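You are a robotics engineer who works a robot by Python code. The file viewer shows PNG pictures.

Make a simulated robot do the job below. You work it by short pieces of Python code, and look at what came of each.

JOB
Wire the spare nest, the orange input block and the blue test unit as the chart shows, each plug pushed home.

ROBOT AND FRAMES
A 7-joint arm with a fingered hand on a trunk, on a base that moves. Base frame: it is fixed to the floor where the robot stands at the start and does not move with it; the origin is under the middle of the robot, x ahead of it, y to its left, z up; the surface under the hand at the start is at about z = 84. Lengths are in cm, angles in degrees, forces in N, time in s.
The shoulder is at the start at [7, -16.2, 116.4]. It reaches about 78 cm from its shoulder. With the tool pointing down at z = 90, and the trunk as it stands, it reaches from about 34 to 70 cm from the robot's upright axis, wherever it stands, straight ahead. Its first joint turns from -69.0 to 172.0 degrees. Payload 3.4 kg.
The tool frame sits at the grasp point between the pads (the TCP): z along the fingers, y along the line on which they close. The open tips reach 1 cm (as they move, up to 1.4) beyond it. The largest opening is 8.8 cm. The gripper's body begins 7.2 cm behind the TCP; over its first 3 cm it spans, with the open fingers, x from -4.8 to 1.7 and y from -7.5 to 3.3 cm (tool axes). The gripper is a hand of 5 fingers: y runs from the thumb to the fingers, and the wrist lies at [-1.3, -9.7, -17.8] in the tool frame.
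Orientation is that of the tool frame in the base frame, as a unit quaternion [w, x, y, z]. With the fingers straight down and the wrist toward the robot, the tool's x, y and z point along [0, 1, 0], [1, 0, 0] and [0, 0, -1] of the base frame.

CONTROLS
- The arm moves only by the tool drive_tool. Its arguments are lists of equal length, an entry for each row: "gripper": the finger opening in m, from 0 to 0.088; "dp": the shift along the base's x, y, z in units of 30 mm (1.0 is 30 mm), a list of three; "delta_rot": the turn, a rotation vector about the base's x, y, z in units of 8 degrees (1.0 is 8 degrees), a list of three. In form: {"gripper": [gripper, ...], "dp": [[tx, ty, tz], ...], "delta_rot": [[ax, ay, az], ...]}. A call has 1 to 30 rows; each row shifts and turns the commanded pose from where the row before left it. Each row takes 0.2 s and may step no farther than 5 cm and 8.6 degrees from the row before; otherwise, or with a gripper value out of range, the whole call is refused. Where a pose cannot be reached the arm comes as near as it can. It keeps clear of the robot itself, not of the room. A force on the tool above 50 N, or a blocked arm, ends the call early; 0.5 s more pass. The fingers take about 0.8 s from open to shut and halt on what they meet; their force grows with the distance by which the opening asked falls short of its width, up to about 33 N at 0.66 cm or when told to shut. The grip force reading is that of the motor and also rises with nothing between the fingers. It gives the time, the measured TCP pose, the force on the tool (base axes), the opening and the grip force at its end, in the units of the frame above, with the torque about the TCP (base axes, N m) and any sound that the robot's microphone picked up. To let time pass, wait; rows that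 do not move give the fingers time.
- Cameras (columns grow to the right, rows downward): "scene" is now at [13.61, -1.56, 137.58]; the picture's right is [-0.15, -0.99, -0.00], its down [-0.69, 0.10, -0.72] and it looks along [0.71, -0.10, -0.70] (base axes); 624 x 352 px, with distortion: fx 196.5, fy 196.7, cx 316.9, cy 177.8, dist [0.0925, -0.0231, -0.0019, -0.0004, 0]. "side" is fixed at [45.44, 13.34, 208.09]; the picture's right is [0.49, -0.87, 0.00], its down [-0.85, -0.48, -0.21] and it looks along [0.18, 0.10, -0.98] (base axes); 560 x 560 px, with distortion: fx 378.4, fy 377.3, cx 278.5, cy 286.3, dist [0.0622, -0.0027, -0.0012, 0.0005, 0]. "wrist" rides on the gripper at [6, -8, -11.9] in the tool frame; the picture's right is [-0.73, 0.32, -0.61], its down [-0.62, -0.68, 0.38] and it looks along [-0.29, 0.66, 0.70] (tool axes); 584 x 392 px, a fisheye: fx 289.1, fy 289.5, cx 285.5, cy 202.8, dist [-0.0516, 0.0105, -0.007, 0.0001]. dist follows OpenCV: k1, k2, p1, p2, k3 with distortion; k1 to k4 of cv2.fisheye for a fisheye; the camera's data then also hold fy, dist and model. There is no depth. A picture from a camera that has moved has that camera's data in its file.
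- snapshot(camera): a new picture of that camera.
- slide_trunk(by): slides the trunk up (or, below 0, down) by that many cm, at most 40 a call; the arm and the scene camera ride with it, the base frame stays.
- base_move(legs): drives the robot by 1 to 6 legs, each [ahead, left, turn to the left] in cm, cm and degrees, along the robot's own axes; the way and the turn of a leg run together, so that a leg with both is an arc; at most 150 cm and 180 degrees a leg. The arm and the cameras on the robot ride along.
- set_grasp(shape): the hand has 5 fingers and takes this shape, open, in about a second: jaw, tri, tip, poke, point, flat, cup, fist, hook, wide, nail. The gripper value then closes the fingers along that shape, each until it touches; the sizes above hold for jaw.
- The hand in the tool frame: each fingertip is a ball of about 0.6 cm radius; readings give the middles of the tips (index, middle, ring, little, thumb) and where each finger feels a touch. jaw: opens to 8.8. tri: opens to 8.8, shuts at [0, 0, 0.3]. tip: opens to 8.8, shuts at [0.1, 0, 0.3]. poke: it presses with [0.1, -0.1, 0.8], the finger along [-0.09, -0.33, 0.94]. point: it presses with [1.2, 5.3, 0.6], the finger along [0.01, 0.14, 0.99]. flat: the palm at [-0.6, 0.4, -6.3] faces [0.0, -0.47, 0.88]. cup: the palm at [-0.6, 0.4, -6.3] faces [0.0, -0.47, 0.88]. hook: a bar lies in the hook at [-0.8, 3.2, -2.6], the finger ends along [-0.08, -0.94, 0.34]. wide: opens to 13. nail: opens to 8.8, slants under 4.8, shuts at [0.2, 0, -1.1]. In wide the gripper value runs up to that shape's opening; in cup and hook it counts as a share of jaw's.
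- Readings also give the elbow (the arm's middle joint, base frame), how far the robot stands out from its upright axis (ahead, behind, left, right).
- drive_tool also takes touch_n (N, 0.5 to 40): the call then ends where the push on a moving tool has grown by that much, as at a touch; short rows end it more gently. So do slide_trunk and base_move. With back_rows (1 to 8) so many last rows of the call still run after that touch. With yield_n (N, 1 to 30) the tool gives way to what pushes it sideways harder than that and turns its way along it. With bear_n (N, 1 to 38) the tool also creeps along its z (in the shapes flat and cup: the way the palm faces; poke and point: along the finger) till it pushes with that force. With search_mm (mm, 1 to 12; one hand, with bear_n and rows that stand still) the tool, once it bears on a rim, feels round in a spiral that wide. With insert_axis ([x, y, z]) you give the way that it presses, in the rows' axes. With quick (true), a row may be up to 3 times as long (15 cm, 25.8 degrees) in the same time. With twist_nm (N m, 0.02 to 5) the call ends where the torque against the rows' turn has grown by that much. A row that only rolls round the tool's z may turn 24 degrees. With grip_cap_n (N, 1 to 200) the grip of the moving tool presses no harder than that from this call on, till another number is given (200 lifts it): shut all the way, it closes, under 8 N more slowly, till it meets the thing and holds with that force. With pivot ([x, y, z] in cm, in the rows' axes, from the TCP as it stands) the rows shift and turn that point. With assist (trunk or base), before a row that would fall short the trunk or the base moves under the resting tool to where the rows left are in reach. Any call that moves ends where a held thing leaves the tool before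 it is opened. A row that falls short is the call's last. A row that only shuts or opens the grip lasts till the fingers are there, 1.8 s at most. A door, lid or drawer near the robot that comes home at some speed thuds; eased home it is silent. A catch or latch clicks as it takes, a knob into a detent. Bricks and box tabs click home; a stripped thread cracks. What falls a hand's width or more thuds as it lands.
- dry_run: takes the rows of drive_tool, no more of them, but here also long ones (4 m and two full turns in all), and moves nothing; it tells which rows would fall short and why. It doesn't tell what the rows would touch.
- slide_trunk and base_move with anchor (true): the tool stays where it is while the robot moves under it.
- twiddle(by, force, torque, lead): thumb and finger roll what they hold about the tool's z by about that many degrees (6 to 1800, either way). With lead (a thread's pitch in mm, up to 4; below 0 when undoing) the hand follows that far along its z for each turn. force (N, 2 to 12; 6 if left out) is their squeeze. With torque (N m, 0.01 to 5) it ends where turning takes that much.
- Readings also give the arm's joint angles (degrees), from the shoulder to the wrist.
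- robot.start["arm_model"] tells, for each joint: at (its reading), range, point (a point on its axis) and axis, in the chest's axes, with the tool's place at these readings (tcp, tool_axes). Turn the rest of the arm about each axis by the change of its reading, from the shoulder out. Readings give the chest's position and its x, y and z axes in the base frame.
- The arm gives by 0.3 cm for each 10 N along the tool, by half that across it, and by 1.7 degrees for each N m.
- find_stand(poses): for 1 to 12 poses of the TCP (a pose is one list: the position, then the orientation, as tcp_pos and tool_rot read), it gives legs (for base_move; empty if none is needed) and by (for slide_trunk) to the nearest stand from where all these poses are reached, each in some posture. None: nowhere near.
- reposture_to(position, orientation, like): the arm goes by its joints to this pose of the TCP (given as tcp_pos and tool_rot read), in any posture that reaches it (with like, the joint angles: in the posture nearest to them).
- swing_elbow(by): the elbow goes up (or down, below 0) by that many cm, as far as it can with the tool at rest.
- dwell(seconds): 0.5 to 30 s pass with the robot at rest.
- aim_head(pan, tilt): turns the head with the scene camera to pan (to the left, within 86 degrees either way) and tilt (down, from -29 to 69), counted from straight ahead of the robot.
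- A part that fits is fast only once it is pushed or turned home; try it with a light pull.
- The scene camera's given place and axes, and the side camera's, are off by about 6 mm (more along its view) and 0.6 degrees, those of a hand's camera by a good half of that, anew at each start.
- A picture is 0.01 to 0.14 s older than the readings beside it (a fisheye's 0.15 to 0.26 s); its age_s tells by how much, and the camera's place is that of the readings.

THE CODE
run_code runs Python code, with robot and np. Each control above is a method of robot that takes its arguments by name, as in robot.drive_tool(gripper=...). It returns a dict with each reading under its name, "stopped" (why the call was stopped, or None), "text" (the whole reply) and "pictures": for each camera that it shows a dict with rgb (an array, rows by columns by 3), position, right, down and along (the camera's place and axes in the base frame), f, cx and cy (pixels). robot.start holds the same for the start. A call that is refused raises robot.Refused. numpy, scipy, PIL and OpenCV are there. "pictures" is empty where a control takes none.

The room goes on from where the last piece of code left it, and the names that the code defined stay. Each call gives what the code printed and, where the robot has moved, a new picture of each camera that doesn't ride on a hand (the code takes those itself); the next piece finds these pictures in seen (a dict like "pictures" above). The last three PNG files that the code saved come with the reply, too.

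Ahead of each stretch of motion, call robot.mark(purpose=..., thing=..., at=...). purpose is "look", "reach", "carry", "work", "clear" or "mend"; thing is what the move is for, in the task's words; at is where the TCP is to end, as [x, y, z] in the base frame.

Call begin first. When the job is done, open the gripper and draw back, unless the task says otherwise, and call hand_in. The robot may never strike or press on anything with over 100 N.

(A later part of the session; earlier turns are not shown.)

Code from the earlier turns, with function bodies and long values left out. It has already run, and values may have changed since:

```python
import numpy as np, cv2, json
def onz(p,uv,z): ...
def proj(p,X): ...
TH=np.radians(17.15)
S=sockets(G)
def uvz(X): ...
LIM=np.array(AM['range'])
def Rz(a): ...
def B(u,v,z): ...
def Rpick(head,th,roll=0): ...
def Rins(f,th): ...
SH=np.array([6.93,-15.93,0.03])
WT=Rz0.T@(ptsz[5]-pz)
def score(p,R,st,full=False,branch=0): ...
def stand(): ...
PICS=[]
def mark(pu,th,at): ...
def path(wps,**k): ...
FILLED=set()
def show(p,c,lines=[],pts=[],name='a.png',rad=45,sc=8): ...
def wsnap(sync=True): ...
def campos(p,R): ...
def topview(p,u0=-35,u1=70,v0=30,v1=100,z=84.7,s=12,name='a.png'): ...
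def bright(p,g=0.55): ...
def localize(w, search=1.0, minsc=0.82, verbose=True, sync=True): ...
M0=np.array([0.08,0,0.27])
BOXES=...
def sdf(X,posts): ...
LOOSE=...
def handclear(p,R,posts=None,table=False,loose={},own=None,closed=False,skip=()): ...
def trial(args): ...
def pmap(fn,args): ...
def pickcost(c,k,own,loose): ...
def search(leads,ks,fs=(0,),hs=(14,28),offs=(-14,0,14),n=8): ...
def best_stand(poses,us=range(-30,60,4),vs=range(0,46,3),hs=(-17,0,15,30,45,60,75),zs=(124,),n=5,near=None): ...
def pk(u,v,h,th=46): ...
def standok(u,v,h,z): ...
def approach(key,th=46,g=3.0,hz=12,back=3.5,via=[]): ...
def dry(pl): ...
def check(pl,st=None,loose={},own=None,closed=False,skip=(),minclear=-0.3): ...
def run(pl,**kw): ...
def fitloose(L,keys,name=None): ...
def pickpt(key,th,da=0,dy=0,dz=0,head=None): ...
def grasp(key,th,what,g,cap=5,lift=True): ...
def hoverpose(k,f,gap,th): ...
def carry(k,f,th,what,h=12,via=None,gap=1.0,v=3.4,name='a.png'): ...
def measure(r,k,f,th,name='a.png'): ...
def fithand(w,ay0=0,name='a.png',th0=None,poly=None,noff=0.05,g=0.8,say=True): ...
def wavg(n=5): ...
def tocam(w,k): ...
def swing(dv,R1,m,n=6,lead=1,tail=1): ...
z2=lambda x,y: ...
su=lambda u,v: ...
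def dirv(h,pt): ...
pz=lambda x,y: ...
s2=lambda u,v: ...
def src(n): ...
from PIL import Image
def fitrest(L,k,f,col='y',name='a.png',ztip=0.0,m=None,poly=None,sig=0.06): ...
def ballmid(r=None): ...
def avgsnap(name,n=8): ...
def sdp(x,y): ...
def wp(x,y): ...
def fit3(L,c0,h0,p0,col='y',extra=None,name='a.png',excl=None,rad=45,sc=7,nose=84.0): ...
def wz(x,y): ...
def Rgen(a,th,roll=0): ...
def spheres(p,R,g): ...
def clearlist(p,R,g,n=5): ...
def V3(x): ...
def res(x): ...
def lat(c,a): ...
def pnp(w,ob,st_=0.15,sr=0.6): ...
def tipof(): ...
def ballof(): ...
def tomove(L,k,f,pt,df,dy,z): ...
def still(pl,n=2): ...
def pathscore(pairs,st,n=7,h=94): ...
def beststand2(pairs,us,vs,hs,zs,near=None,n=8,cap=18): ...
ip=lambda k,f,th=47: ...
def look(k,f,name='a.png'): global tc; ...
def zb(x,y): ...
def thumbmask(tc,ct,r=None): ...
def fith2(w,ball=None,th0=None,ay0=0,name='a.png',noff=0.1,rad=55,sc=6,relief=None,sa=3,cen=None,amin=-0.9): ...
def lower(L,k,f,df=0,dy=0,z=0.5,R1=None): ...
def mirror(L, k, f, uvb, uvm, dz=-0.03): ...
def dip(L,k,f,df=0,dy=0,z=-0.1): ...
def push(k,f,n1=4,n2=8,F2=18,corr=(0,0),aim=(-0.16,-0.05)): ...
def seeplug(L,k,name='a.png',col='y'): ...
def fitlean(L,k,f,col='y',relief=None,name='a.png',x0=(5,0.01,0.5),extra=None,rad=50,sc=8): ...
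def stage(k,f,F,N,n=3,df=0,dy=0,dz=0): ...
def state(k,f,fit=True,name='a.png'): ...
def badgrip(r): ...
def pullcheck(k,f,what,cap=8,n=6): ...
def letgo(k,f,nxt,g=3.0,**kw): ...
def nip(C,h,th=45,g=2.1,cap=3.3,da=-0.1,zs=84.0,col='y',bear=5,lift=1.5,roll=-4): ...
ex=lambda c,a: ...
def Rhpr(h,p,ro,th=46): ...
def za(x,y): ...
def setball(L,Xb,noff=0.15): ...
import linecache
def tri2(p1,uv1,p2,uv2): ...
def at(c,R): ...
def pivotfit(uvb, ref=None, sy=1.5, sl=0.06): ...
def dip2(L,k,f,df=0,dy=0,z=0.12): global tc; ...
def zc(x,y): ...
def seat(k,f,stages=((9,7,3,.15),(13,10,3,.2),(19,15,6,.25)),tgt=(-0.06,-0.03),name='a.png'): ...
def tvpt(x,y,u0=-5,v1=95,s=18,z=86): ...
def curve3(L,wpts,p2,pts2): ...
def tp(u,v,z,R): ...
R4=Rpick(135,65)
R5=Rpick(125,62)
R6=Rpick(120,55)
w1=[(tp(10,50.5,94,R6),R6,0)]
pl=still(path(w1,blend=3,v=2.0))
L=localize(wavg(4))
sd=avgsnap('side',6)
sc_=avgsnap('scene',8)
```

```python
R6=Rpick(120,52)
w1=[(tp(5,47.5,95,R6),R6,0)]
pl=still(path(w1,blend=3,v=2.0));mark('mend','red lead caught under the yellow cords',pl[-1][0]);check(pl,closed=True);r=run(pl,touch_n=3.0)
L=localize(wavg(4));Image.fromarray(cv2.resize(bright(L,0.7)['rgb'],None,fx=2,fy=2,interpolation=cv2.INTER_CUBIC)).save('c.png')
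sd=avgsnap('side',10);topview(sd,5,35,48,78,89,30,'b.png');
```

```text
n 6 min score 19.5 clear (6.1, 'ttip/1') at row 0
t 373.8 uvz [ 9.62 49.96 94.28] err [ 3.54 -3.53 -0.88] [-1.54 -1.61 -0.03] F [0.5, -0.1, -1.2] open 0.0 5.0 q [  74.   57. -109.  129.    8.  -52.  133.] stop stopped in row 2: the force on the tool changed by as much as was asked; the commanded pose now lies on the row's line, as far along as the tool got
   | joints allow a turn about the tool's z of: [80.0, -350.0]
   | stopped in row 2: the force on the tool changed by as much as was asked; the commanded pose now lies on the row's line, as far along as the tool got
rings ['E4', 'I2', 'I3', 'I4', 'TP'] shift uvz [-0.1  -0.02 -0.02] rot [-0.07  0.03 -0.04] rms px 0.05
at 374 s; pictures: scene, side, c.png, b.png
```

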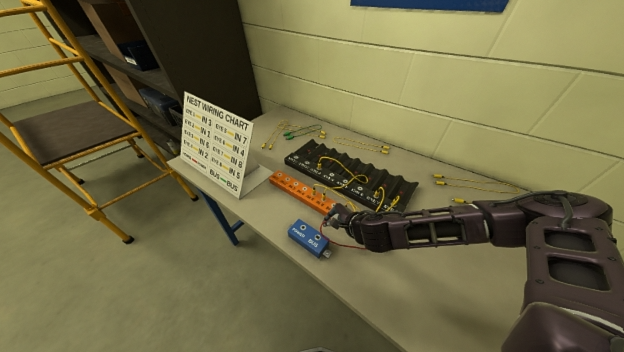

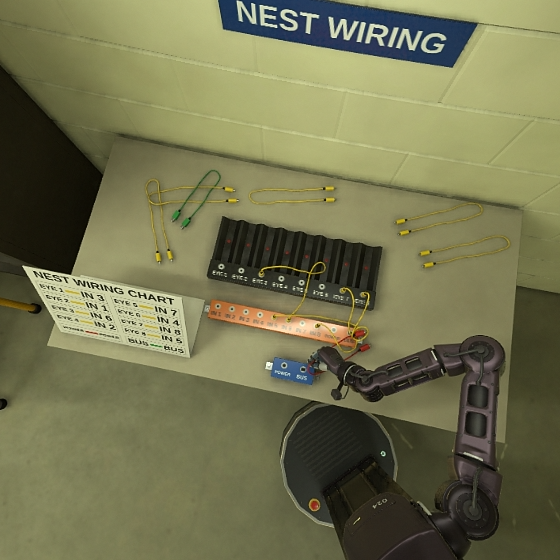

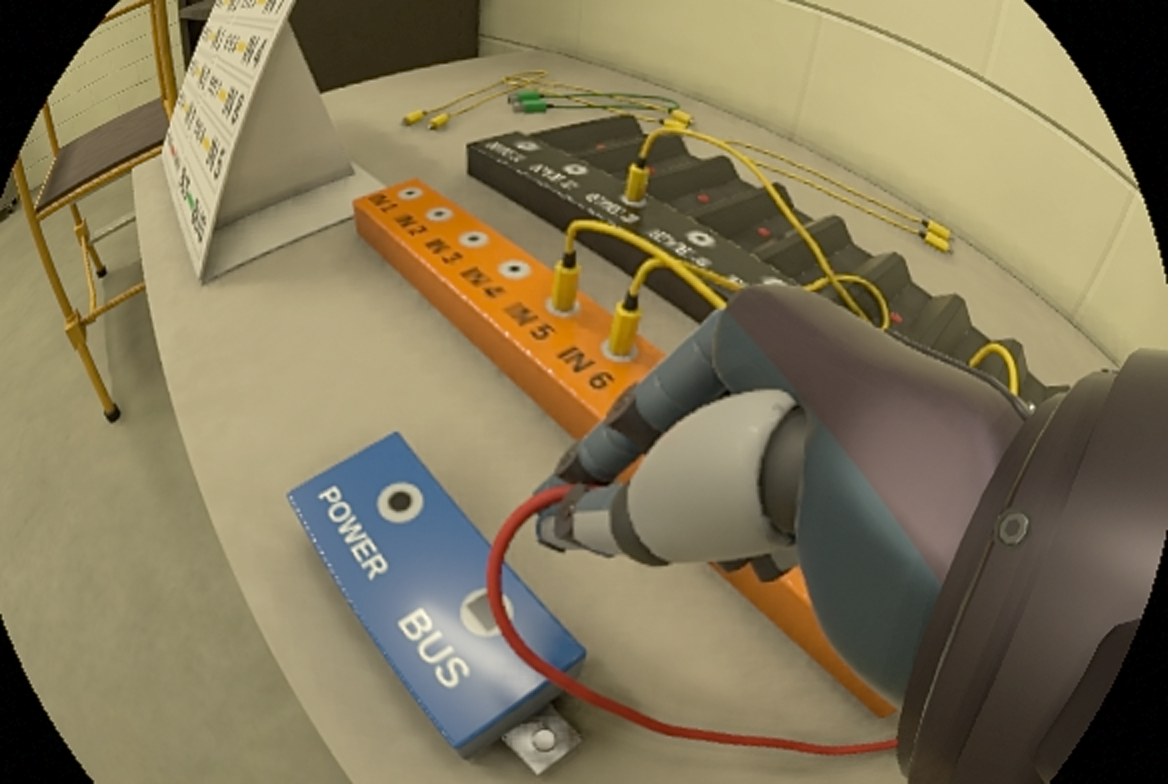

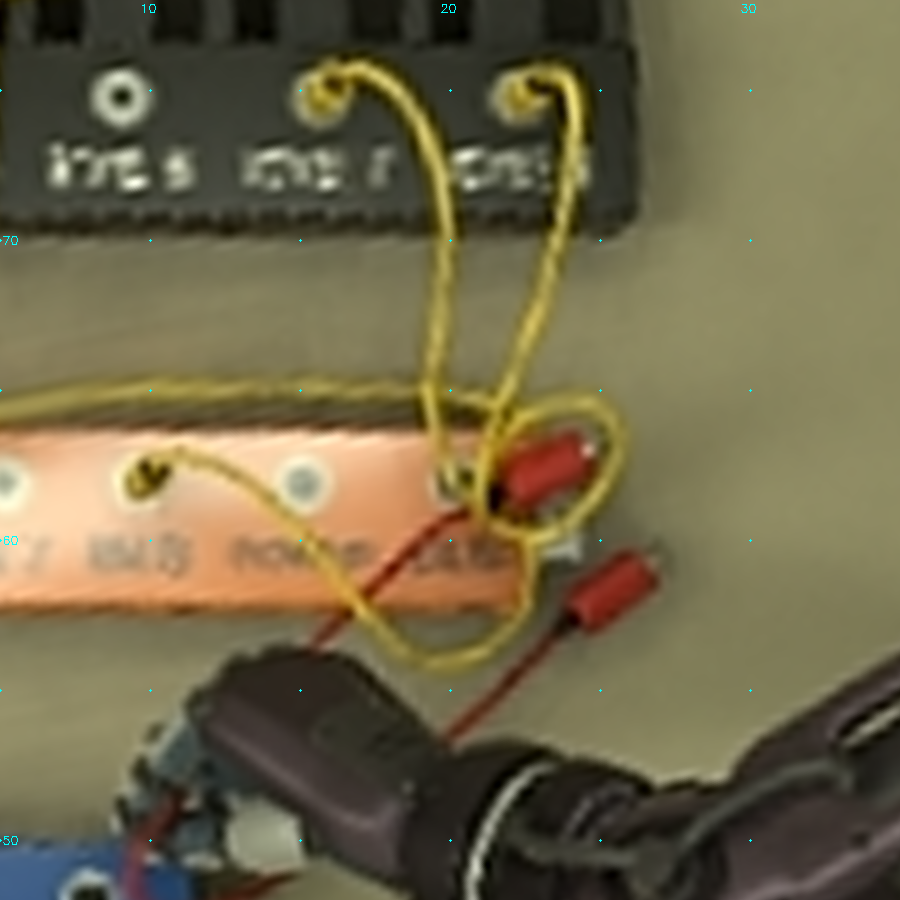

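```python
w1=[(tp(4.5,47.5,95,R6),R6,0)]
pl=still(path(w1,blend=3,v=2.0));check(pl,closed=True);r=run(pl,touch_n=3.0)
L=localize(wavg(2))
sd=avgsnap('side',10);topview(sd,2,32,45,75,89,30,'b.png');
sc_=avgsnap('scene',8);show(bright(sc_,0.8),B(18,60,88),name='a.png',rad=36,sc=12);
```

```text
n 6 min score 19.9 clear (6.1, 'itip/1') at row 0
t 376.7 uvz [ 4.86 47.54 95.33] err [-0.02 -0.18  0.17] [ 0.28 -0.15  0.2 ] F [1.1, -0.2, -0.6] open 0.0 5.4 q [  74.   48. -107.  126.   10.  -57.  136.] stop None
   | mean force: [0.25, 0.11, -0.23]
   | joints allow a turn about the tool's z of: [70.0, -350.0]
rings ['E4', 'I1', 'I2', 'I3', 'I4'] shift uvz [-0.14  0.07  0.  ] rot [ 0.01 -0.02  0.02] rms px 0.07
at 377 s; pictures: scene, side, b.png, a.png
```

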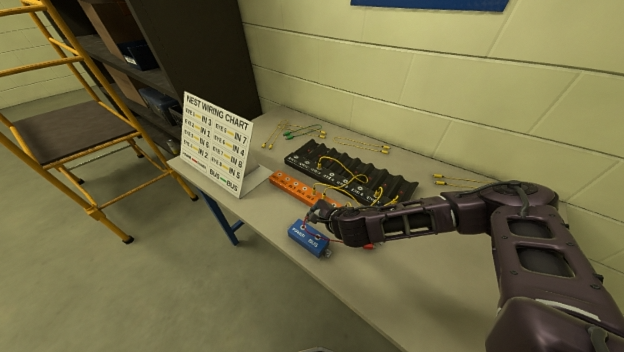

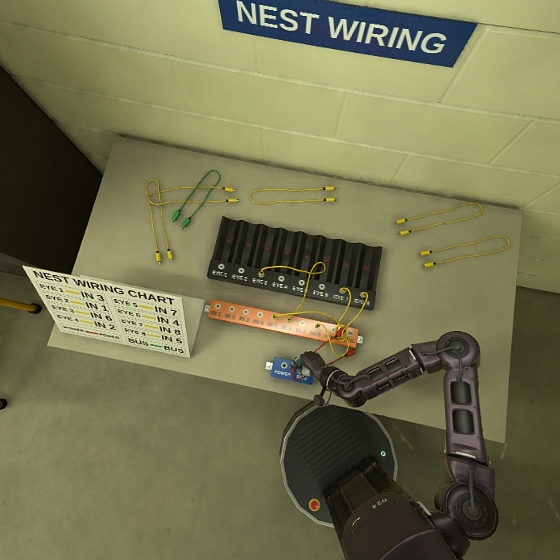

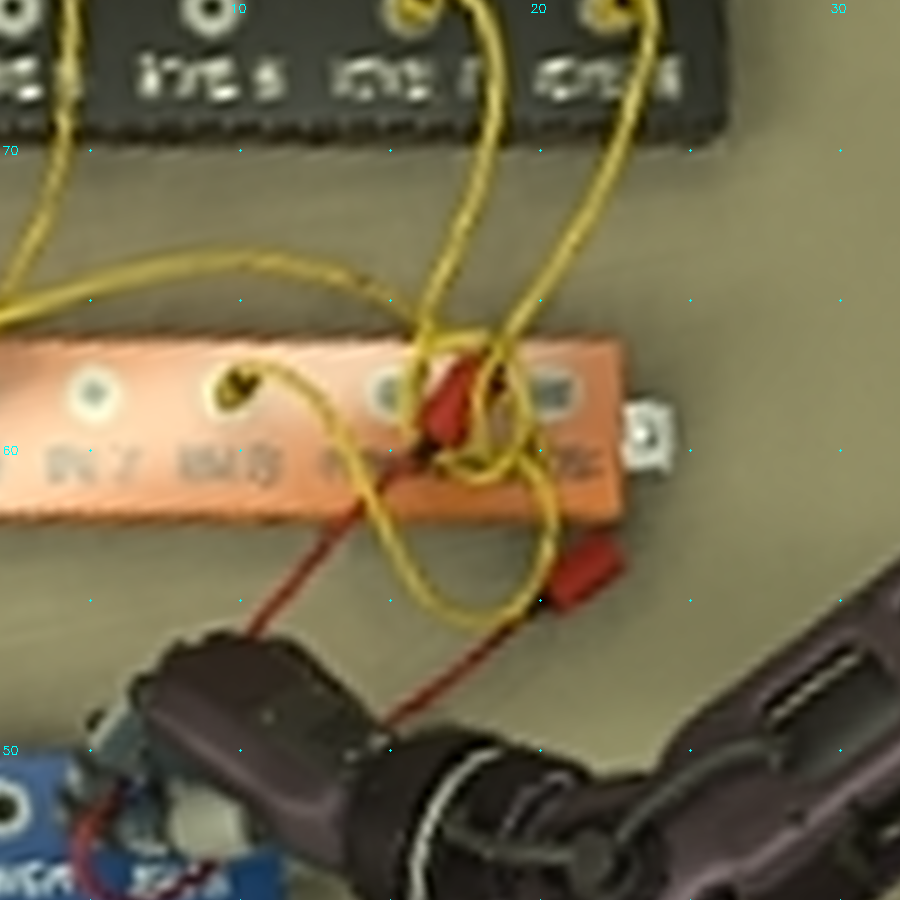

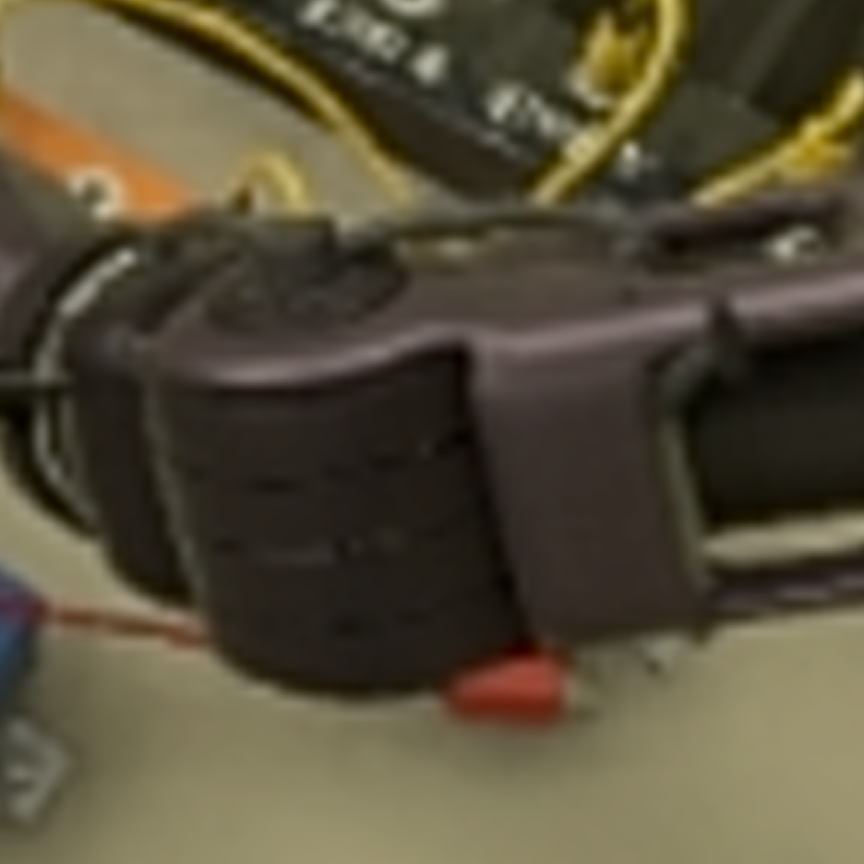

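```python
R7=Rpick(120,48)
w1=[(tp(-1.5,44,93,R7),R7,0)]
pl=still(path(w1,blend=3,v=2.0));mark('mend','red lead caught under the yellow cords',pl[-1][0]);check(pl,closed=True);r=run(pl,touch_n=3.0)
L=localize(wavg(2))
sd=avgsnap('side',10);topview(sd,-4,26,42,72,89,30,'b.png');
sc_=avgsnap('scene',8);show(bright(sc_,0.8),B(14,58,88),name='a.png',rad=36,sc=12);
```

```text
n 7 min score 21.2 clear (5.0, 'itip/1') at row 4
t 380.2 uvz [-1.31 44.1  92.94] err [-0.03  0.02 -0.21] [-0.09 -0.15 -0.13] F [-0.2, -0.1, 0.4] open 0.0 5.2 q [  68.   35. -104.  116.    6.  -58.  140.] stop None
   | mean force: [0.17, 0.24, -0.46]
   | joints allow a turn about the tool's z of: [70.0, -60.0]
rings ['E6', 'I1', 'I2', 'I3', 'TP'] shift uvz [-0.27  0.04 -0.07] rot [ 0.01 -0.03 -0.03] rms px 0.09
at 380 s; pictures: scene, side, b.png, a.png
```

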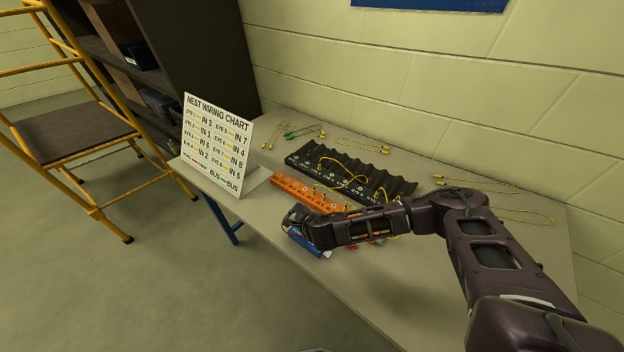

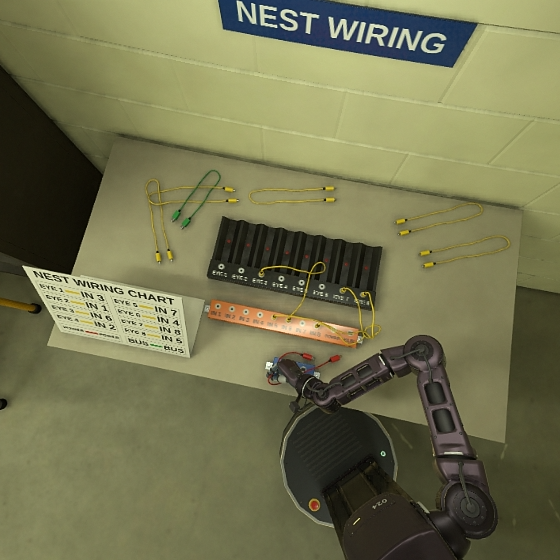

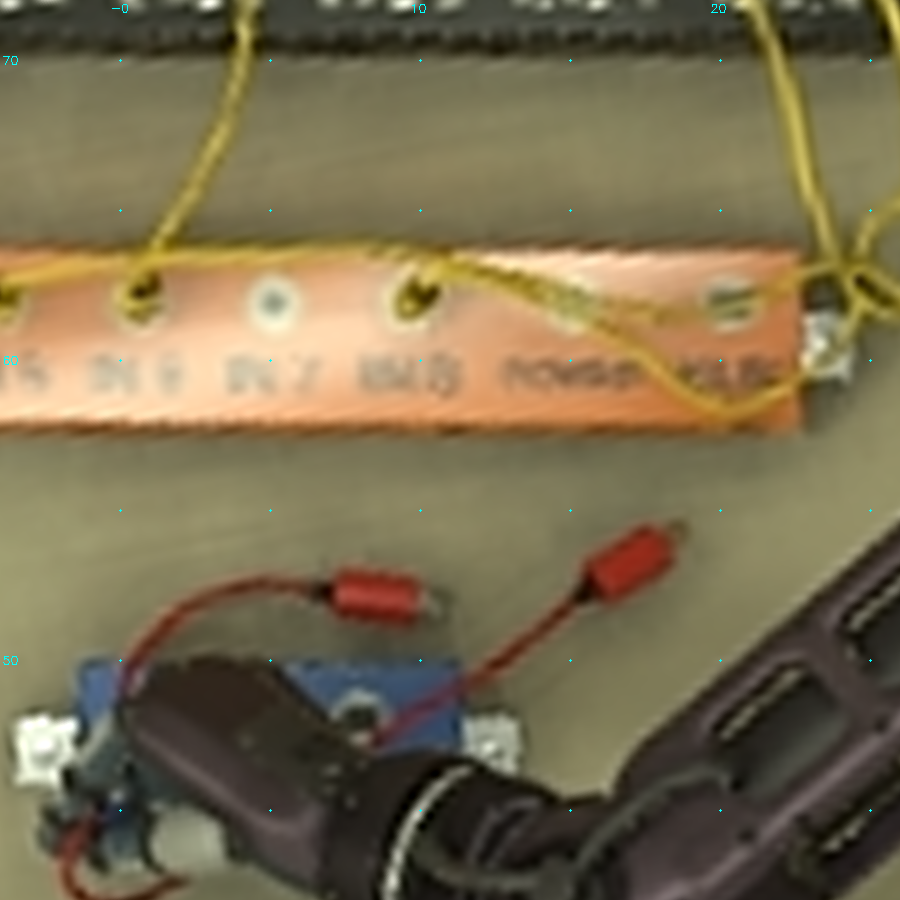

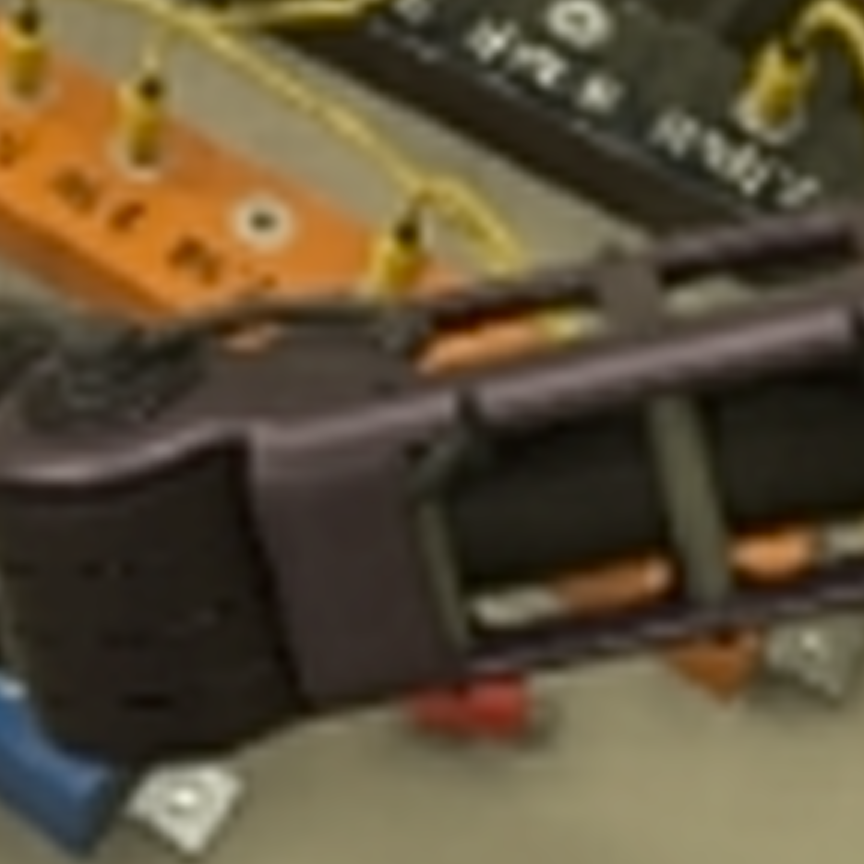

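```python
Ra,Rb_,Rc2,Rd=Rpick(135,52),Rpick(155,55),Rpick(150,60),Rpick(130,62)
w1=[(tp(7,49,103,Ra),Ra,0),(tp(22,53,103,Rb_),Rb_,0),(tp(42,54,94,Rc2),Rc2,0),(tp(54,53,86.2,Rd),Rd,0)]
pl=still(path(w1,blend=4));mark('carry','red lead to a clear place',pl[-1][0]);check(pl,closed=True)
print([round(float(score(p,R,stand()))) for p,R,_ in pl],np.round(np.linalg.norm(np.diff([p for p,_,_ in pl],axis=0),axis=1),1))
```

```text
n 21 min score 11.5 clear (5.5, 'ttip/1') at row 0
[23, 24, 24, 21, 20, 19, 20, 22, 23, 24, 24, 19, 17, 13, 12, 13, 12, 12, 12, 12, 12] [2.4 3.6 4.  3.7 3.8 4.  4.  3.9 3.9 4.  4.  4.  4.  4.  4.  3.6 2.4 1.2 0.  0. ]
at 380 s; pictures: scene, side
```

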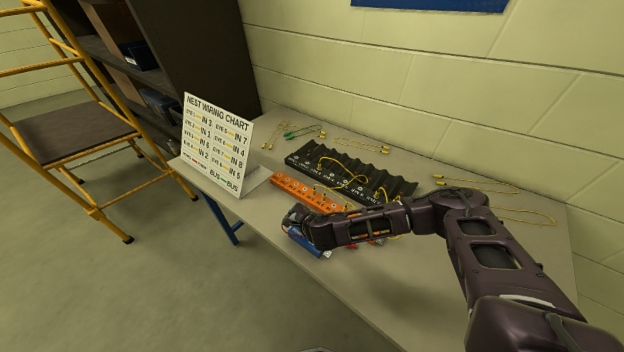

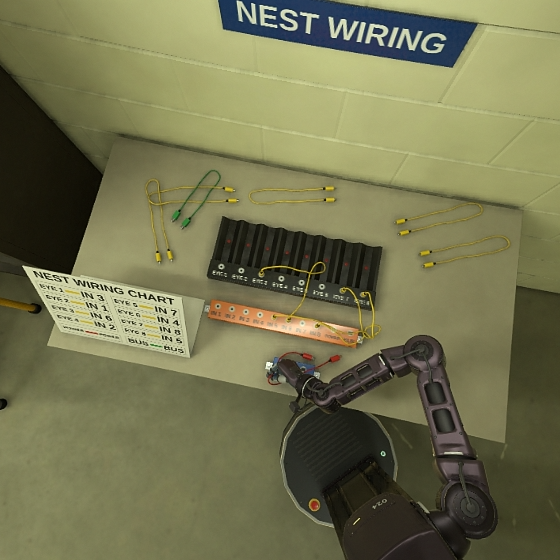

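```python
pl=still(path(w1,blend=4,v=3.0));r=run(pl)
L=wsnap();Image.fromarray(cv2.resize(bright(L,0.7)['rgb'],None,fx=2,fy=2,interpolation=cv2.INTER_CUBIC)).save('c.png')
sd=avgsnap('side',8);topview(sd,-10,70,40,112,85,12,'b.png');
```

```text
t 386.3 uvz [54.78 53.06 86.65] err [ 0.12 -0.62  0.25] [-0.21  0.31 -0.01] F [-0.2, 0.6, -0.5] open 0.0 4.3 q [ 109.  140. -135.   98.  122.  -48.  -48.] stop None
   | mean force: [0.09, -0.18, -0.13]
   | joints allow a turn about the tool's z of: [30.0, -50.0]
at 387 s; pictures: scene, side, c.png, b.png
```

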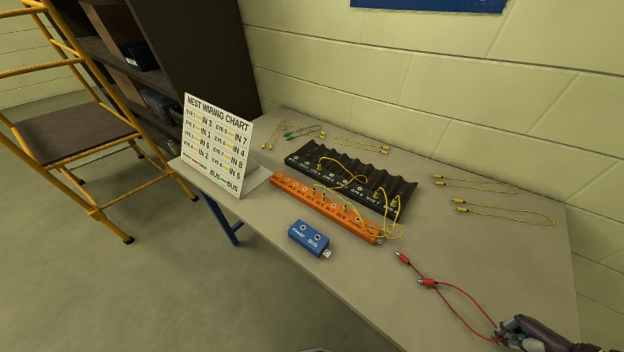

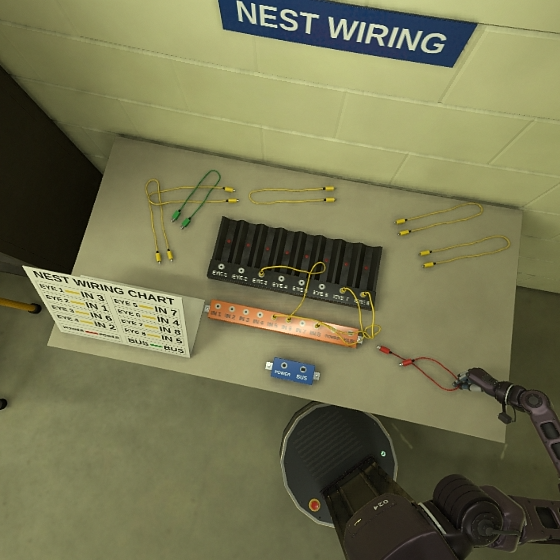

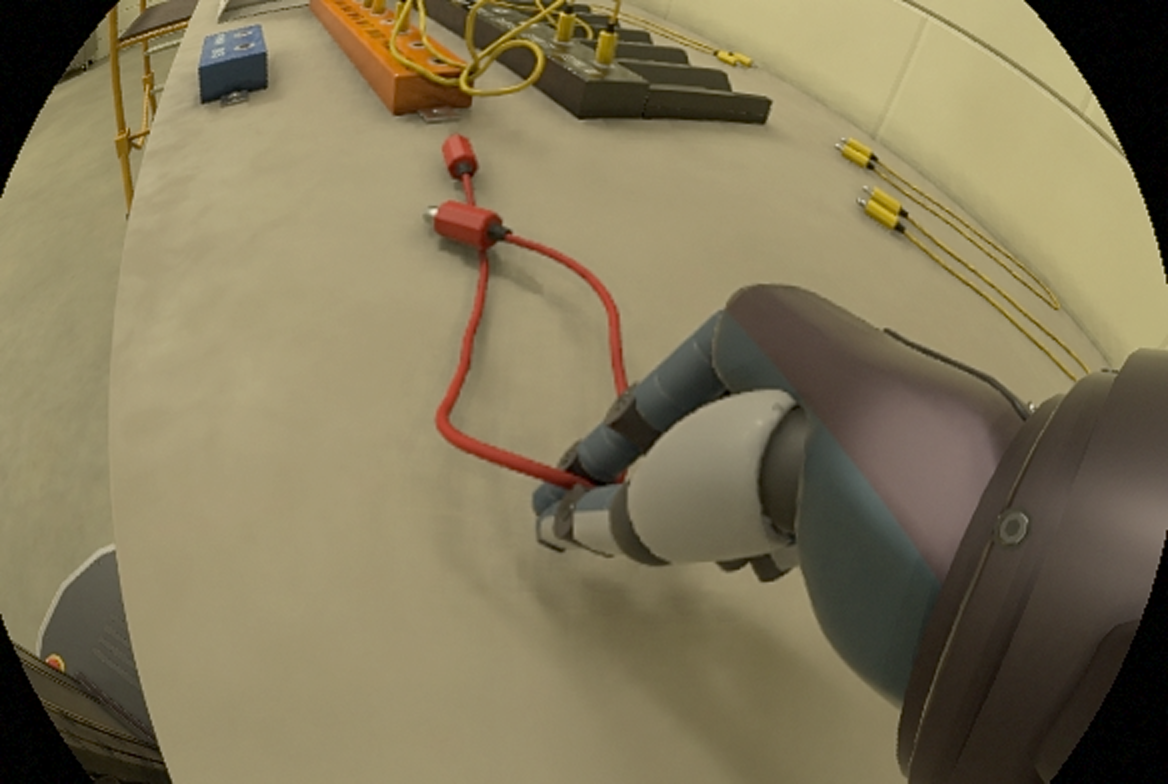

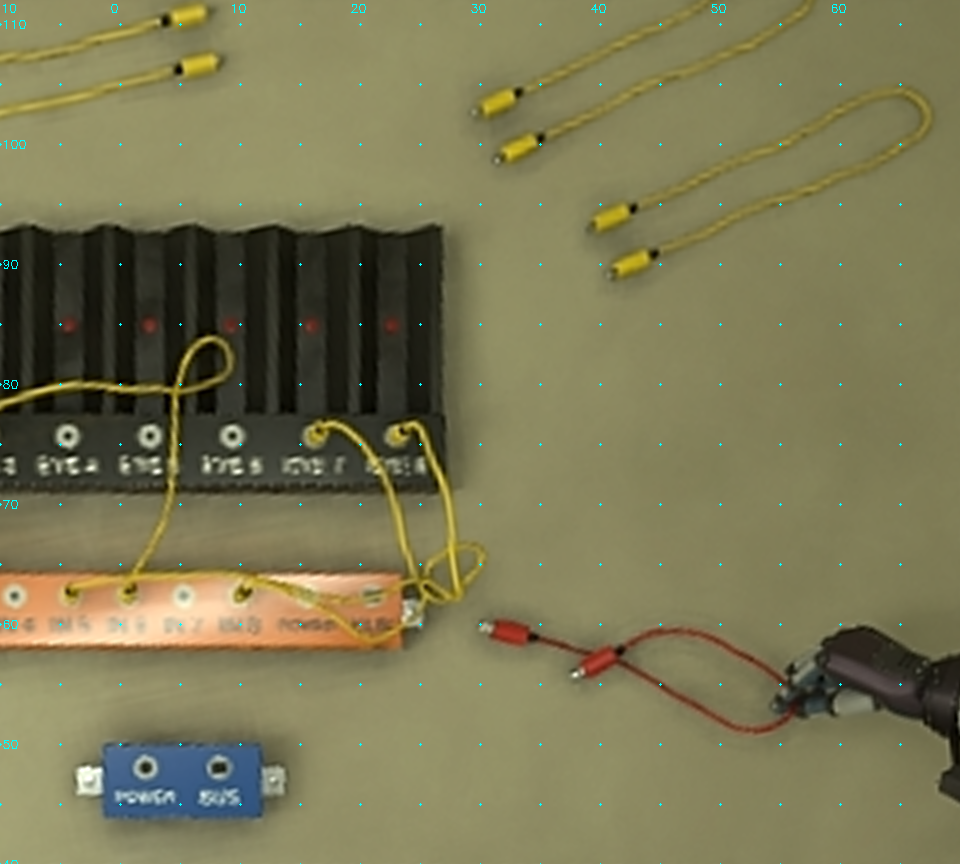

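```python
import time
LOOSE['R1']=(32.4,59.4,80);LOOSE['R2']=(39.8,57,117)
print(LIM,SH,WT)
t0=time.time()
cands=[(u,v,h,z) for u in range(-24,50,6) for v in range(8,38,4) for h in (-30,-15,0,15,30,45,60,75,90) for z in (112,118,124) if standok(u,v,h,z)]
print(len(cands))
def table(name,pose):
    sc=np.array([score(*pose,st) for st in cands]);o=np.argsort(-sc)[:3];print(name,'n>8:',int((sc>8).sum()),[(round(float(sc[i])),cands[i]) for i in o],handclear(*pose,loose=LOOSE,own=name.split()[0]));return sc
SC={}
for nm,ths in (('D1',(46,)),('D2',(46,)),('F1',(46,)),('F2',(46,)),('H1',(-46,-30)),('H2',(-46,)),('J1',(-46,)),('J2',(-46,)),('K1',(46,70,-46,-70)),('K2',(46,70,-46,-70)),('G1',(46,70)),('G2',(46,70))):
    for t_ in ths: SC[nm,t_]=table('%s %d'%(nm,t_),pk(*LOOSE[nm],t_))
print(time.time()-t0)
```

```text
[[ -66.  170.]
 [ -23.  147.]
 [-147.  147.]
 [   2.  144.]
 [-164.  164.]
 [ -81.   81.]
 [-172.  172.]] [  6.93 -15.93   0.03] [ -1.26  -9.68 -17.78]
2046
D1 46 n>8: 39 [(24, (30, 32, 30, 118)), (24, (36, 32, 30, 118)), (24, (36, 32, 15, 118))] (0.6, 'tip/D2')
D2 46 n>8: 98 [(25, (36, 28, 45, 124)), (25, (30, 36, 15, 124)), (25, (30, 32, 30, 124))] (0.5, 'idip/D1')
F1 46 n>8: 0 [(1, (30, 36, 15, 112)), (-37, (36, 32, 30, 112)), (-37, (24, 36, 15, 112))] (0.5, 'tip/F2')
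F2 46 n>8: 5 [(22, (30, 36, 15, 112)), (21, (36, 32, 30, 112)), (19, (24, 36, 15, 112))] (0.4, 'idip/F1')
H1 -46 n>8: 6 [(20, (-12, 32, 30, 112)), (19, (-18, 32, 30, 112)), (17, (-6, 36, 15, 112))] (0.4, 'tip/H2')
H1 -30 n>8: 5 [(18, (-18, 32, 30, 112)), (17, (-12, 32, 30, 112)), (16, (-24, 32, 30, 112))] (0.2, 'tip/H2')
H2 -46 n>8: 60 [(24, (-24, 32, 30, 118)), (24, (-18, 32, 30, 118)), (24, (-18, 28, 45, 112))] (0.3, 'idip/H1')
J1 -46 n>8: 0 [(6, (-24, 24, 75, 112)), (1, (-24, 32, 30, 112)), (-38, (-24, 24, 75, 118))] (0.8, 'ttip/J2')
J2 -46 n>8: 29 [(21, (-24, 24, 75, 124)), (20, (-24, 20, 75, 112)), (20, (-24, 24, 75, 118))] (0.3, 'idip/J1')
K1 46 n>8: 0 [(-15, (-24, 32, 30, 112)), (-16, (-24, 24, 75, 112)), (-23, (-24, 24, 75, 118))] (0.3, 'tip/K2')
K1 70 n>8: 24 [(21, (-24, 32, 30, 118)), (19, (-24, 32, 30, 124)), (19, (-24, 28, 45, 124))] (0.4, 'ttip/K2')
K1 -46 n>8: 0 [(-24, (-24, 24, 75, 118)), (-26, (-24, 24, 75, 112)), (-27, (-24, 20, 90, 112))] (-0.0, 'idip/K2')
K1 -70 n>8: 0 [(-2, (-24, 16, 90, 124)), (-3, (-24, 20, 90, 124)), (-3, (-24, 24, 75, 124))] (0.3, 'idip/K2')
K2 46 n>8: 0 [(-20, (-24, 32, 30, 112)), (-23, (-24, 24, 75, 112)), (-38, (-18, 24, 75, 112))] (0.2, 'idip/K1')
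K2 70 n>8: 15 [(16, (-24, 32, 30, 118)), (16, (-24, 32, 30, 124)), (15, (-24, 36, 15, 124))] (0.4, 'itip/K1')
K2 -46 n>8: 0 [(-19, (-24, 20, 90, 118)), (-19, (-24, 24, 75, 118)), (-20, (-24, 24, 75, 124))] (0.2, 'tip/K1')
K2 -70 n>8: 0 [(1, (-24, 16, 90, 124)), (0, (-24, 20, 90, 124)), (-2, (-24, 20, 75, 124))] (0.4, 'ttip/K1')
G1 46 n>8: 0 [(-40, (-24, 32, 30, 112)), (-41, (-24, 32, 30, 118)), (-42, (-18, 32, 30, 112))] (0.8, 'tip/G2')
G1 70 n>8: 3 [(22, (-24, 32, 30, 112)), (13, (-24, 32, 30, 118)), (13, (-24, 24, 75, 112))] (0.9, 'ttip/G2')
G2 46 n>8: 1 [(13, (-24, 32, 30, 112)), (-3, (-18, 32, 30, 112)), (-10, (-24, 32, 30, 118))] (0.5, 'idip/G1')
G2 70 n>8: 34 [(24, (-24, 32, 30, 124)), (24, (-18, 28, 45, 118)), (24, (-18, 32, 30, 118))] (0.7, 'idip/G1')
2.785928249359131
at 387 s; pictures: none, as the robot has not moved
```

```python
def robopts(st,pts):
    u,v,h,z=st;Rb=Rz(h+np.degrees(TH));return B(u,v,0)+np.array(pts,float)@Rb.T
st=stand();z=st[3]
def rect(x0,x1,y,z): return [[x0,-y,z],[x1,-y,z],[x1,y,z],[x0,y,z]]
lines=[proj(sd,robopts(st,rect(-24,-6,14,zz))) for zz in (30,84)]+[proj(sd,robopts(st,rect(-15,14,13,z-28)))]+[proj(sd,robopts(st,[[26.1*np.cos(q),26.1*np.sin(q),22] for q in np.linspace(0,6.28,40)]))]
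show(bright(sd,0.55),onz(sd,[400,470],84)[0],lines,name='a.png',rad=130,sc=4)
sides=[p for p in PICS if p['name']=='side'];print(len(sides))
p=robot.start['pictures']['side'];Image.fromarray(cv2.resize((255*(p['rgb']/255.)**0.55).astype(np.uint8)[300:560,60:380],None,fx=3,fy=3,interpolation=cv2.INTER_CUBIC)).save('b.png')
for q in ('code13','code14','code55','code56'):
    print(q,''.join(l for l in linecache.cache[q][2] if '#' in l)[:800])
```

```text
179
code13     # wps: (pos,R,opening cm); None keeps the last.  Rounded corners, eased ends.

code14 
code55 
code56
at 387 s; pictures: a.png, b.png
```

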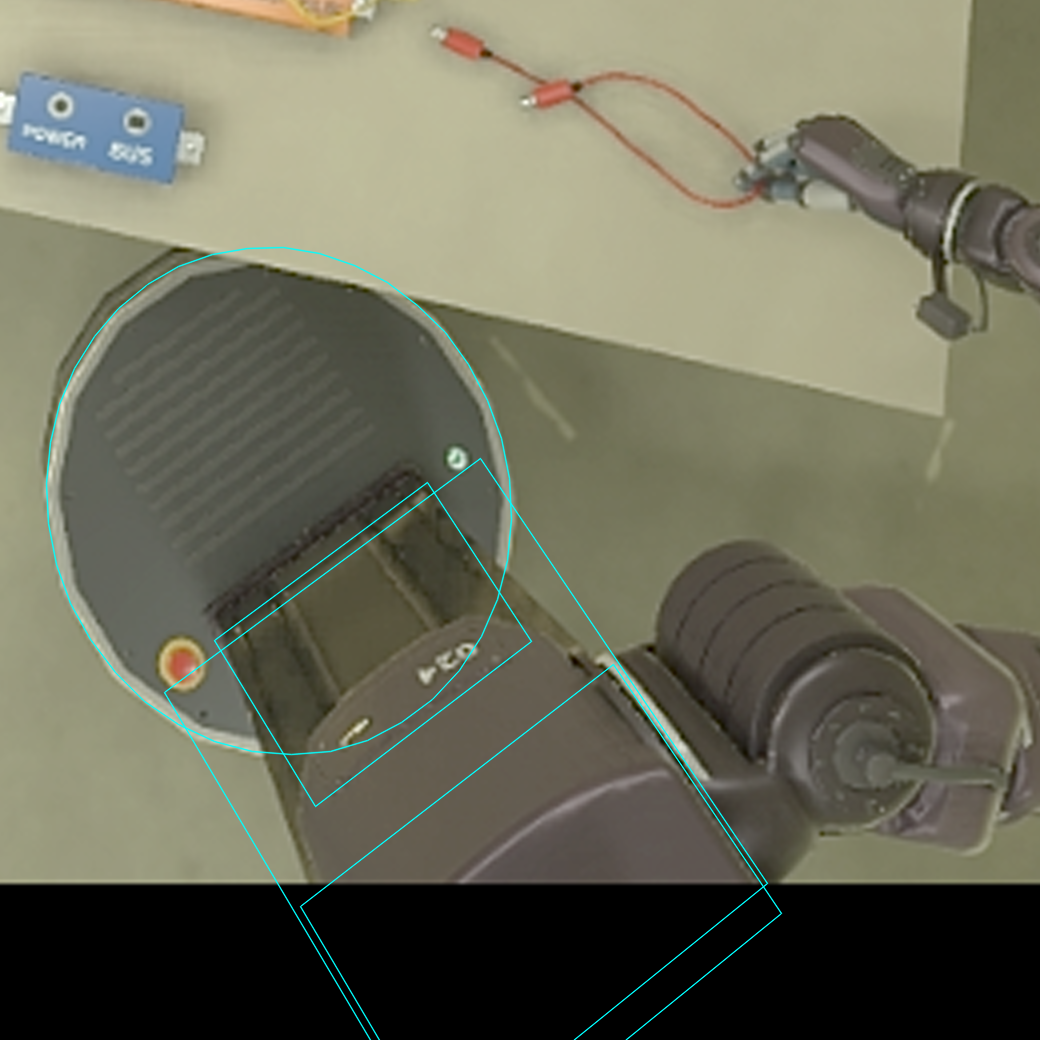

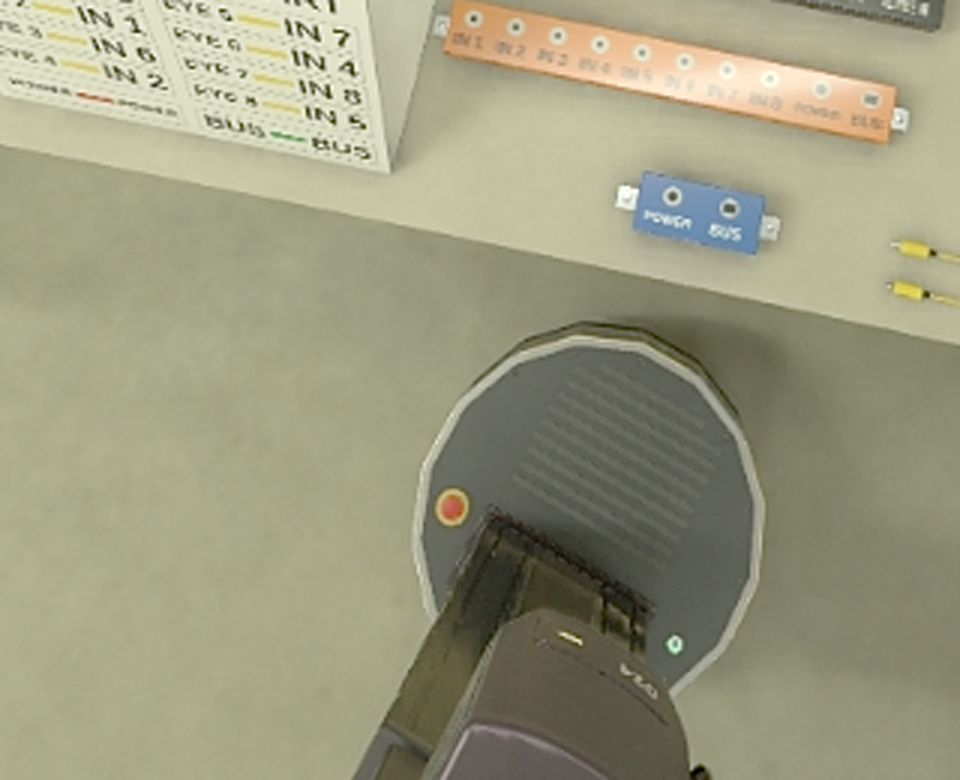

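```python
cands=[(u,v,h,z) for u in range(-26,48,4) for v in range(20,43,2) for h in (-30,-20,-10,0,10,20,30,45,60,75) for z in (116,120,124) if standok(u,v,h,z)]
print(len(cands));t0=time.time()
SC={}
for nm,ths in (('D1',(46,)),('D2',(46,)),('F1',(46,55)),('F2',(46,)),('H1',(-46,)),('H2',(-46,)),('J1',(-46,-60)),('J2',(-46,)),('K1',(46,55,70)),('K2',(46,55,70)),('G1',(46,55,70)),('G2',(46,55))):
    for t_ in ths: SC[nm,t_]=table('%s %d'%(nm,t_),pk(*LOOSE[nm],t_))
for kk in ('E6','E5','I7','I4'):
    for ff in (-10,10,30): SC[kk,ff]=np.array([score(*ip(kk,ff),st) for st in cands])
def top(keys,n=6):
    m=np.min([np.max([SC[q] for q in (kq if isinstance(kq,list) else [kq])],0) for kq in keys],0);o=np.argsort(-m)[:n];print(keys,[(round(float(m[i])),cands[i]) for i in o])
al=lambda kk:[(kk,ff) for ff in (-10,10,30)]
top([('D1',46),('D2',46),al('E6')]);top([('D1',46),('D2',46),al('E6'),al('E5'),al('I7')]);top([('F2',46),('F1',46),al('E5')]);top([('F2',46),('F1',46),('D1',46),('D2',46),al('E5'),al('E6')]);top([('F1',46),al('I7')]);top([('F1',46),al('I4')]);top([('D1',46),al('I4')])
print(time.time()-t0)
```

```text
3749
D1 46 n>8: 187 [(25, (34, 34, 30, 124)), (25, (34, 38, 10, 124)), (25, (34, 36, 20, 124))] (0.6, 'tip/D2')
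D2 46 n>8: 393 [(25, (38, 28, 30, 124)), (25, (38, 28, 45, 124)), (25, (34, 32, 30, 124))] (0.5, 'idip/D1')
F1 46 n>8: 2 [(10, (30, 42, 0, 116)), (10, (34, 42, 0, 116)), (8, (26, 42, 0, 116))] (0.5, 'tip/F2')
F1 55 n>8: 17 [(21, (30, 42, 0, 116)), (20, (26, 42, 0, 116)), (20, (34, 42, 0, 116))] (0.7, 'tip/F2')
F2 46 n>8: 43 [(24, (34, 34, 30, 116)), (24, (34, 36, 20, 116)), (23, (30, 42, 0, 116))] (0.4, 'idip/F1')
H1 -46 n>8: 37 [(24, (-14, 34, 30, 116)), (24, (-18, 34, 30, 116)), (23, (-10, 34, 30, 116))] (0.4, 'tip/H2')
H2 -46 n>8: 229 [(25, (-22, 36, 20, 124)), (25, (-14, 34, 30, 124)), (25, (-18, 36, 20, 124))] (0.3, 'idip/H1')
J1 -46 n>8: 1 [(9, (-26, 34, 30, 116)), (3, (-26, 34, 30, 120)), (1, (-22, 30, 45, 116))] (0.8, 'ttip/J2')
J1 -60 n>8: 12 [(14, (-26, 34, 30, 120)), (14, (-26, 32, 30, 116)), (14, (-22, 30, 45, 116))] (0.8, 'ttip/J2')
J2 -46 n>8: 102 [(22, (-26, 24, 75, 124)), (22, (-26, 22, 75, 120)), (22, (-26, 24, 75, 120))] (0.3, 'idip/J1')
K1 46 n>8: 0 [(-5, (-26, 34, 30, 116)), (-10, (-26, 34, 30, 120)), (-13, (-22, 30, 45, 116))] (0.3, 'tip/K2')
K1 55 n>8: 0 [(8, (-26, 34, 30, 116)), (7, (-26, 34, 30, 120)), (4, (-26, 36, 20, 120))] (0.4, 'ttip/K2')
K1 70 n>8: 111 [(23, (-26, 34, 30, 124)), (23, (-26, 34, 30, 116)), (23, (-26, 34, 30, 120))] (0.4, 'ttip/K2')
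K2 46 n>8: 0 [(-9, (-26, 34, 30, 116)), (-15, (-26, 34, 30, 120)), (-18, (-22, 30, 45, 116))] (0.2, 'idip/K1')
K2 55 n>8: 0 [(4, (-26, 34, 30, 116)), (3, (-26, 34, 30, 120)), (0, (-26, 36, 20, 120))] (0.3, 'idip/K1')
K2 70 n>8: 80 [(22, (-26, 34, 30, 124)), (21, (-26, 34, 30, 120)), (20, (-26, 34, 30, 116))] (0.4, 'itip/K1')
G1 46 n>8: 0 [(-38, (-26, 34, 30, 116)), (-40, (-22, 34, 30, 116)), (-40, (-26, 34, 30, 120))] (0.8, 'tip/G2')
G1 55 n>8: 0 [(6, (-26, 34, 30, 116)), (-37, (-22, 34, 30, 116)), (-38, (-26, 34, 30, 120))] (0.8, 'tip/G2')
G1 70 n>8: 18 [(24, (-26, 34, 30, 120)), (24, (-26, 34, 30, 116)), (23, (-22, 34, 30, 116))] (0.9, 'ttip/G2')
G2 46 n>8: 4 [(16, (-26, 34, 30, 116)), (14, (-22, 34, 30, 116)), (9, (-26, 34, 30, 120))] (0.5, 'idip/G1')
G2 55 n>8: 21 [(24, (-22, 34, 30, 116)), (23, (-26, 34, 30, 116)), (23, (-26, 34, 30, 120))] (0.6, 'idip/G1')
[('D1', 46), ('D2', 46), [('E6', -10), ('E6', 10), ('E6', 30)]] [(24, (34, 30, 45, 120)), (24, (30, 32, 30, 120)), (24, (34, 32, 30, 120)), (24, (34, 28, 45, 116)), (24, (38, 28, 45, 116)), (23, (38, 28, 30, 116))]
[('D1', 46), ('D2', 46), [('E6', -10), ('E6', 10), ('E6', 30)], [('E5', -10), ('E5', 10), ('E5', 30)], [('I7', -10), ('I7', 10), ('I7', 30)]] [(19, (38, 26, 45, 116)), (14, (38, 28, 45, 120)), (14, (38, 28, 45, 116)), (13, (38, 28, 20, 116)), (13, (38, 28, 30, 120)), (13, (34, 26, 45, 116))]
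[('F2', 46), ('F1', 46), [('E5', -10), ('E5', 10), ('E5', 30)]] [(10, (34, 42, 0, 116)), (5, (30, 42, 0, 116)), (1, (34, 36, 20, 116)), (0, (34, 34, 30, 116)), (0, (26, 42, 0, 116)), (-2, (30, 36, 20, 116))]
[('F2', 46), ('F1', 46), ('D1', 46), ('D2', 46), [('E5', -10), ('E5', 10), ('E5', 30)], [('E6', -10), ('E6', 10), ('E6', 30)]] [(1, (34, 42, 0, 116)), (1, (34, 36, 20, 116)), (0, (34, 34, 30, 116)), (-2, (30, 36, 20, 116)), (-3, (30, 42, 0, 116)), (-4, (34, 38, 10, 116))]
[('F1', 46), [('I7', -10), ('I7', 10), ('I7', 30)]] [(-8, (34, 34, 30, 116)), (-12, (34, 36, 20, 116)), (-13, (30, 34, 30, 116)), (-15, (34, 38, 10, 116)), (-18, (34, 42, 0, 120)), (-19, (30, 36, 20, 116))]
[('F1', 46), [('I4', -10), ('I4', 10), ('I4', 30)]] [(1, (34, 36, 20, 116)), (0, (34, 34, 30, 116)), (-2, (30, 36, 20, 116)), (-6, (30, 38, 10, 116)), (-7, (30, 34, 30, 116)), (-10, (34, 38, 10, 116))]
[('D1', 46), [('I4', -10), ('I4', 10), ('I4', 30)]] [(23, (38, 28, 45, 116)), (23, (34, 30, 45, 120)), (23, (34, 30, 30, 116)), (23, (34, 28, 45, 116)), (23, (34, 32, 30, 120)), (22, (34, 32, 30, 116))]
33.30955958366394
at 387 s; pictures: none, as the robot has not moved
```

```python
S1=(35,33.5,32,116);print(standok(*S1))
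def ftable(kk,fs,t_,st,extra=()):
    posts=[uvz(S[q]) for q in set(FILLED)|set(extra)]
    for ff in fs:
        R=Rins(ff,t_);p=S[kk]+[0,0,1.1]-R@M0
        print(kk,ff,'score %.0f'%score(p,R,st),handclear(p+[0,0,1.5],R,posts=posts,closed=True),min((round(float((d-spheres(p,R,1.3)[1]).min()),1),j) for j,(d,_) in enumerate(sdf(spheres(p,R,1.3)[0],posts)) if j>=len(BOXES)),campos(p,R))
ftable('E5',(0,10,20,30,40),48,S1)
ftable('E6',(-10,0,10,20,30),48,S1,('E5',))
ftable('I4',(-20,-10,0,10,20),48,S1,('E5','E6'))
ftable('I7',(-20,-10,0,10,20),48,S1,('E5','E6','I4'))
for nm,t_ in (('F2',46),('F1',46),('F1',55),('F1',62),('D1',46),('D2',46)): print(nm,t_,round(score(*pk(*LOOSE[nm],t_),S1),1))
```

```text
True
E5 0 score 9 (1.4, 'cam/11') (-0.2, 11) [11.18 61.35 92.31]
E5 10 score 16 (1.9, 'itip/2') (1.5, 11) [13.46 63.07 92.31]
E5 20 score 23 (1.9, 'itip/2') (3.8, 11) [15.4  65.17 92.31]
E5 30 score 23 (1.9, 'itip/2') (4.9, 12) [16.94 67.57 92.31]
E5 40 score 23 (1.9, 'itip/2') (2.8, 12) [18.05 70.21 92.31]
E6 -10 score 1 (1.9, 'itip/2') (1.9, 13) [15.37 60.04 92.31]
E6 0 score 4 (1.9, 'itip/2') (2.7, 13) [17.91 61.34 92.31]
E6 10 score 12 (1.9, 'itip/2') (2.1, 12) [20.19 63.07 92.31]
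E6 20 score 18 (1.9, 'itip/2') (1.4, 12) [22.13 65.17 92.31]
E6 30 score 23 (1.7, 'tmcp/12') (0.7, 12) [23.67 67.57 92.31]
I4 -20 score -12 (1.9, 'itip/0') (1.9, 9) [-5.19 46.13 92.11]
I4 -10 score -6 (1.9, 'itip/0') (1.6, 9) [-2.46 46.97 92.11]
I4 0 score -0 (1.6, 'tip/9') (1.1, 9) [ 0.08 48.28 92.11]
I4 10 score 6 (1.3, 'tip/9') (0.7, 9) [ 2.36 50.01 92.11]
I4 20 score 13 (1.0, 'tip/9') (0.2, 9) [ 4.29 52.11 92.11]
I7 -20 score -14 (0.8, 'ipip/10') (-0.1, 10) [ 8.67 46.12 92.11]
I7 -10 score -12 (1.2, 'idip/10') (0.6, 10) [11.4  46.96 92.11]
I7 0 score -13 (1.5, 'idip/10') (1.0, 10) [13.94 48.27 92.11]
I7 10 score -12 (1.3, 'tip/12') (0.7, 12) [16.21 50.   92.11]
I7 20 score -10 (1.0, 'tip/12') (0.2, 12) [18.15 52.09 92.11]
F2 46 23.5
F1 46 -1.8
F1 55 14.4
F1 62 22.0
D1 46 23.8
D2 46 23.8
at 387 s; pictures: none, as the robot has not moved
```

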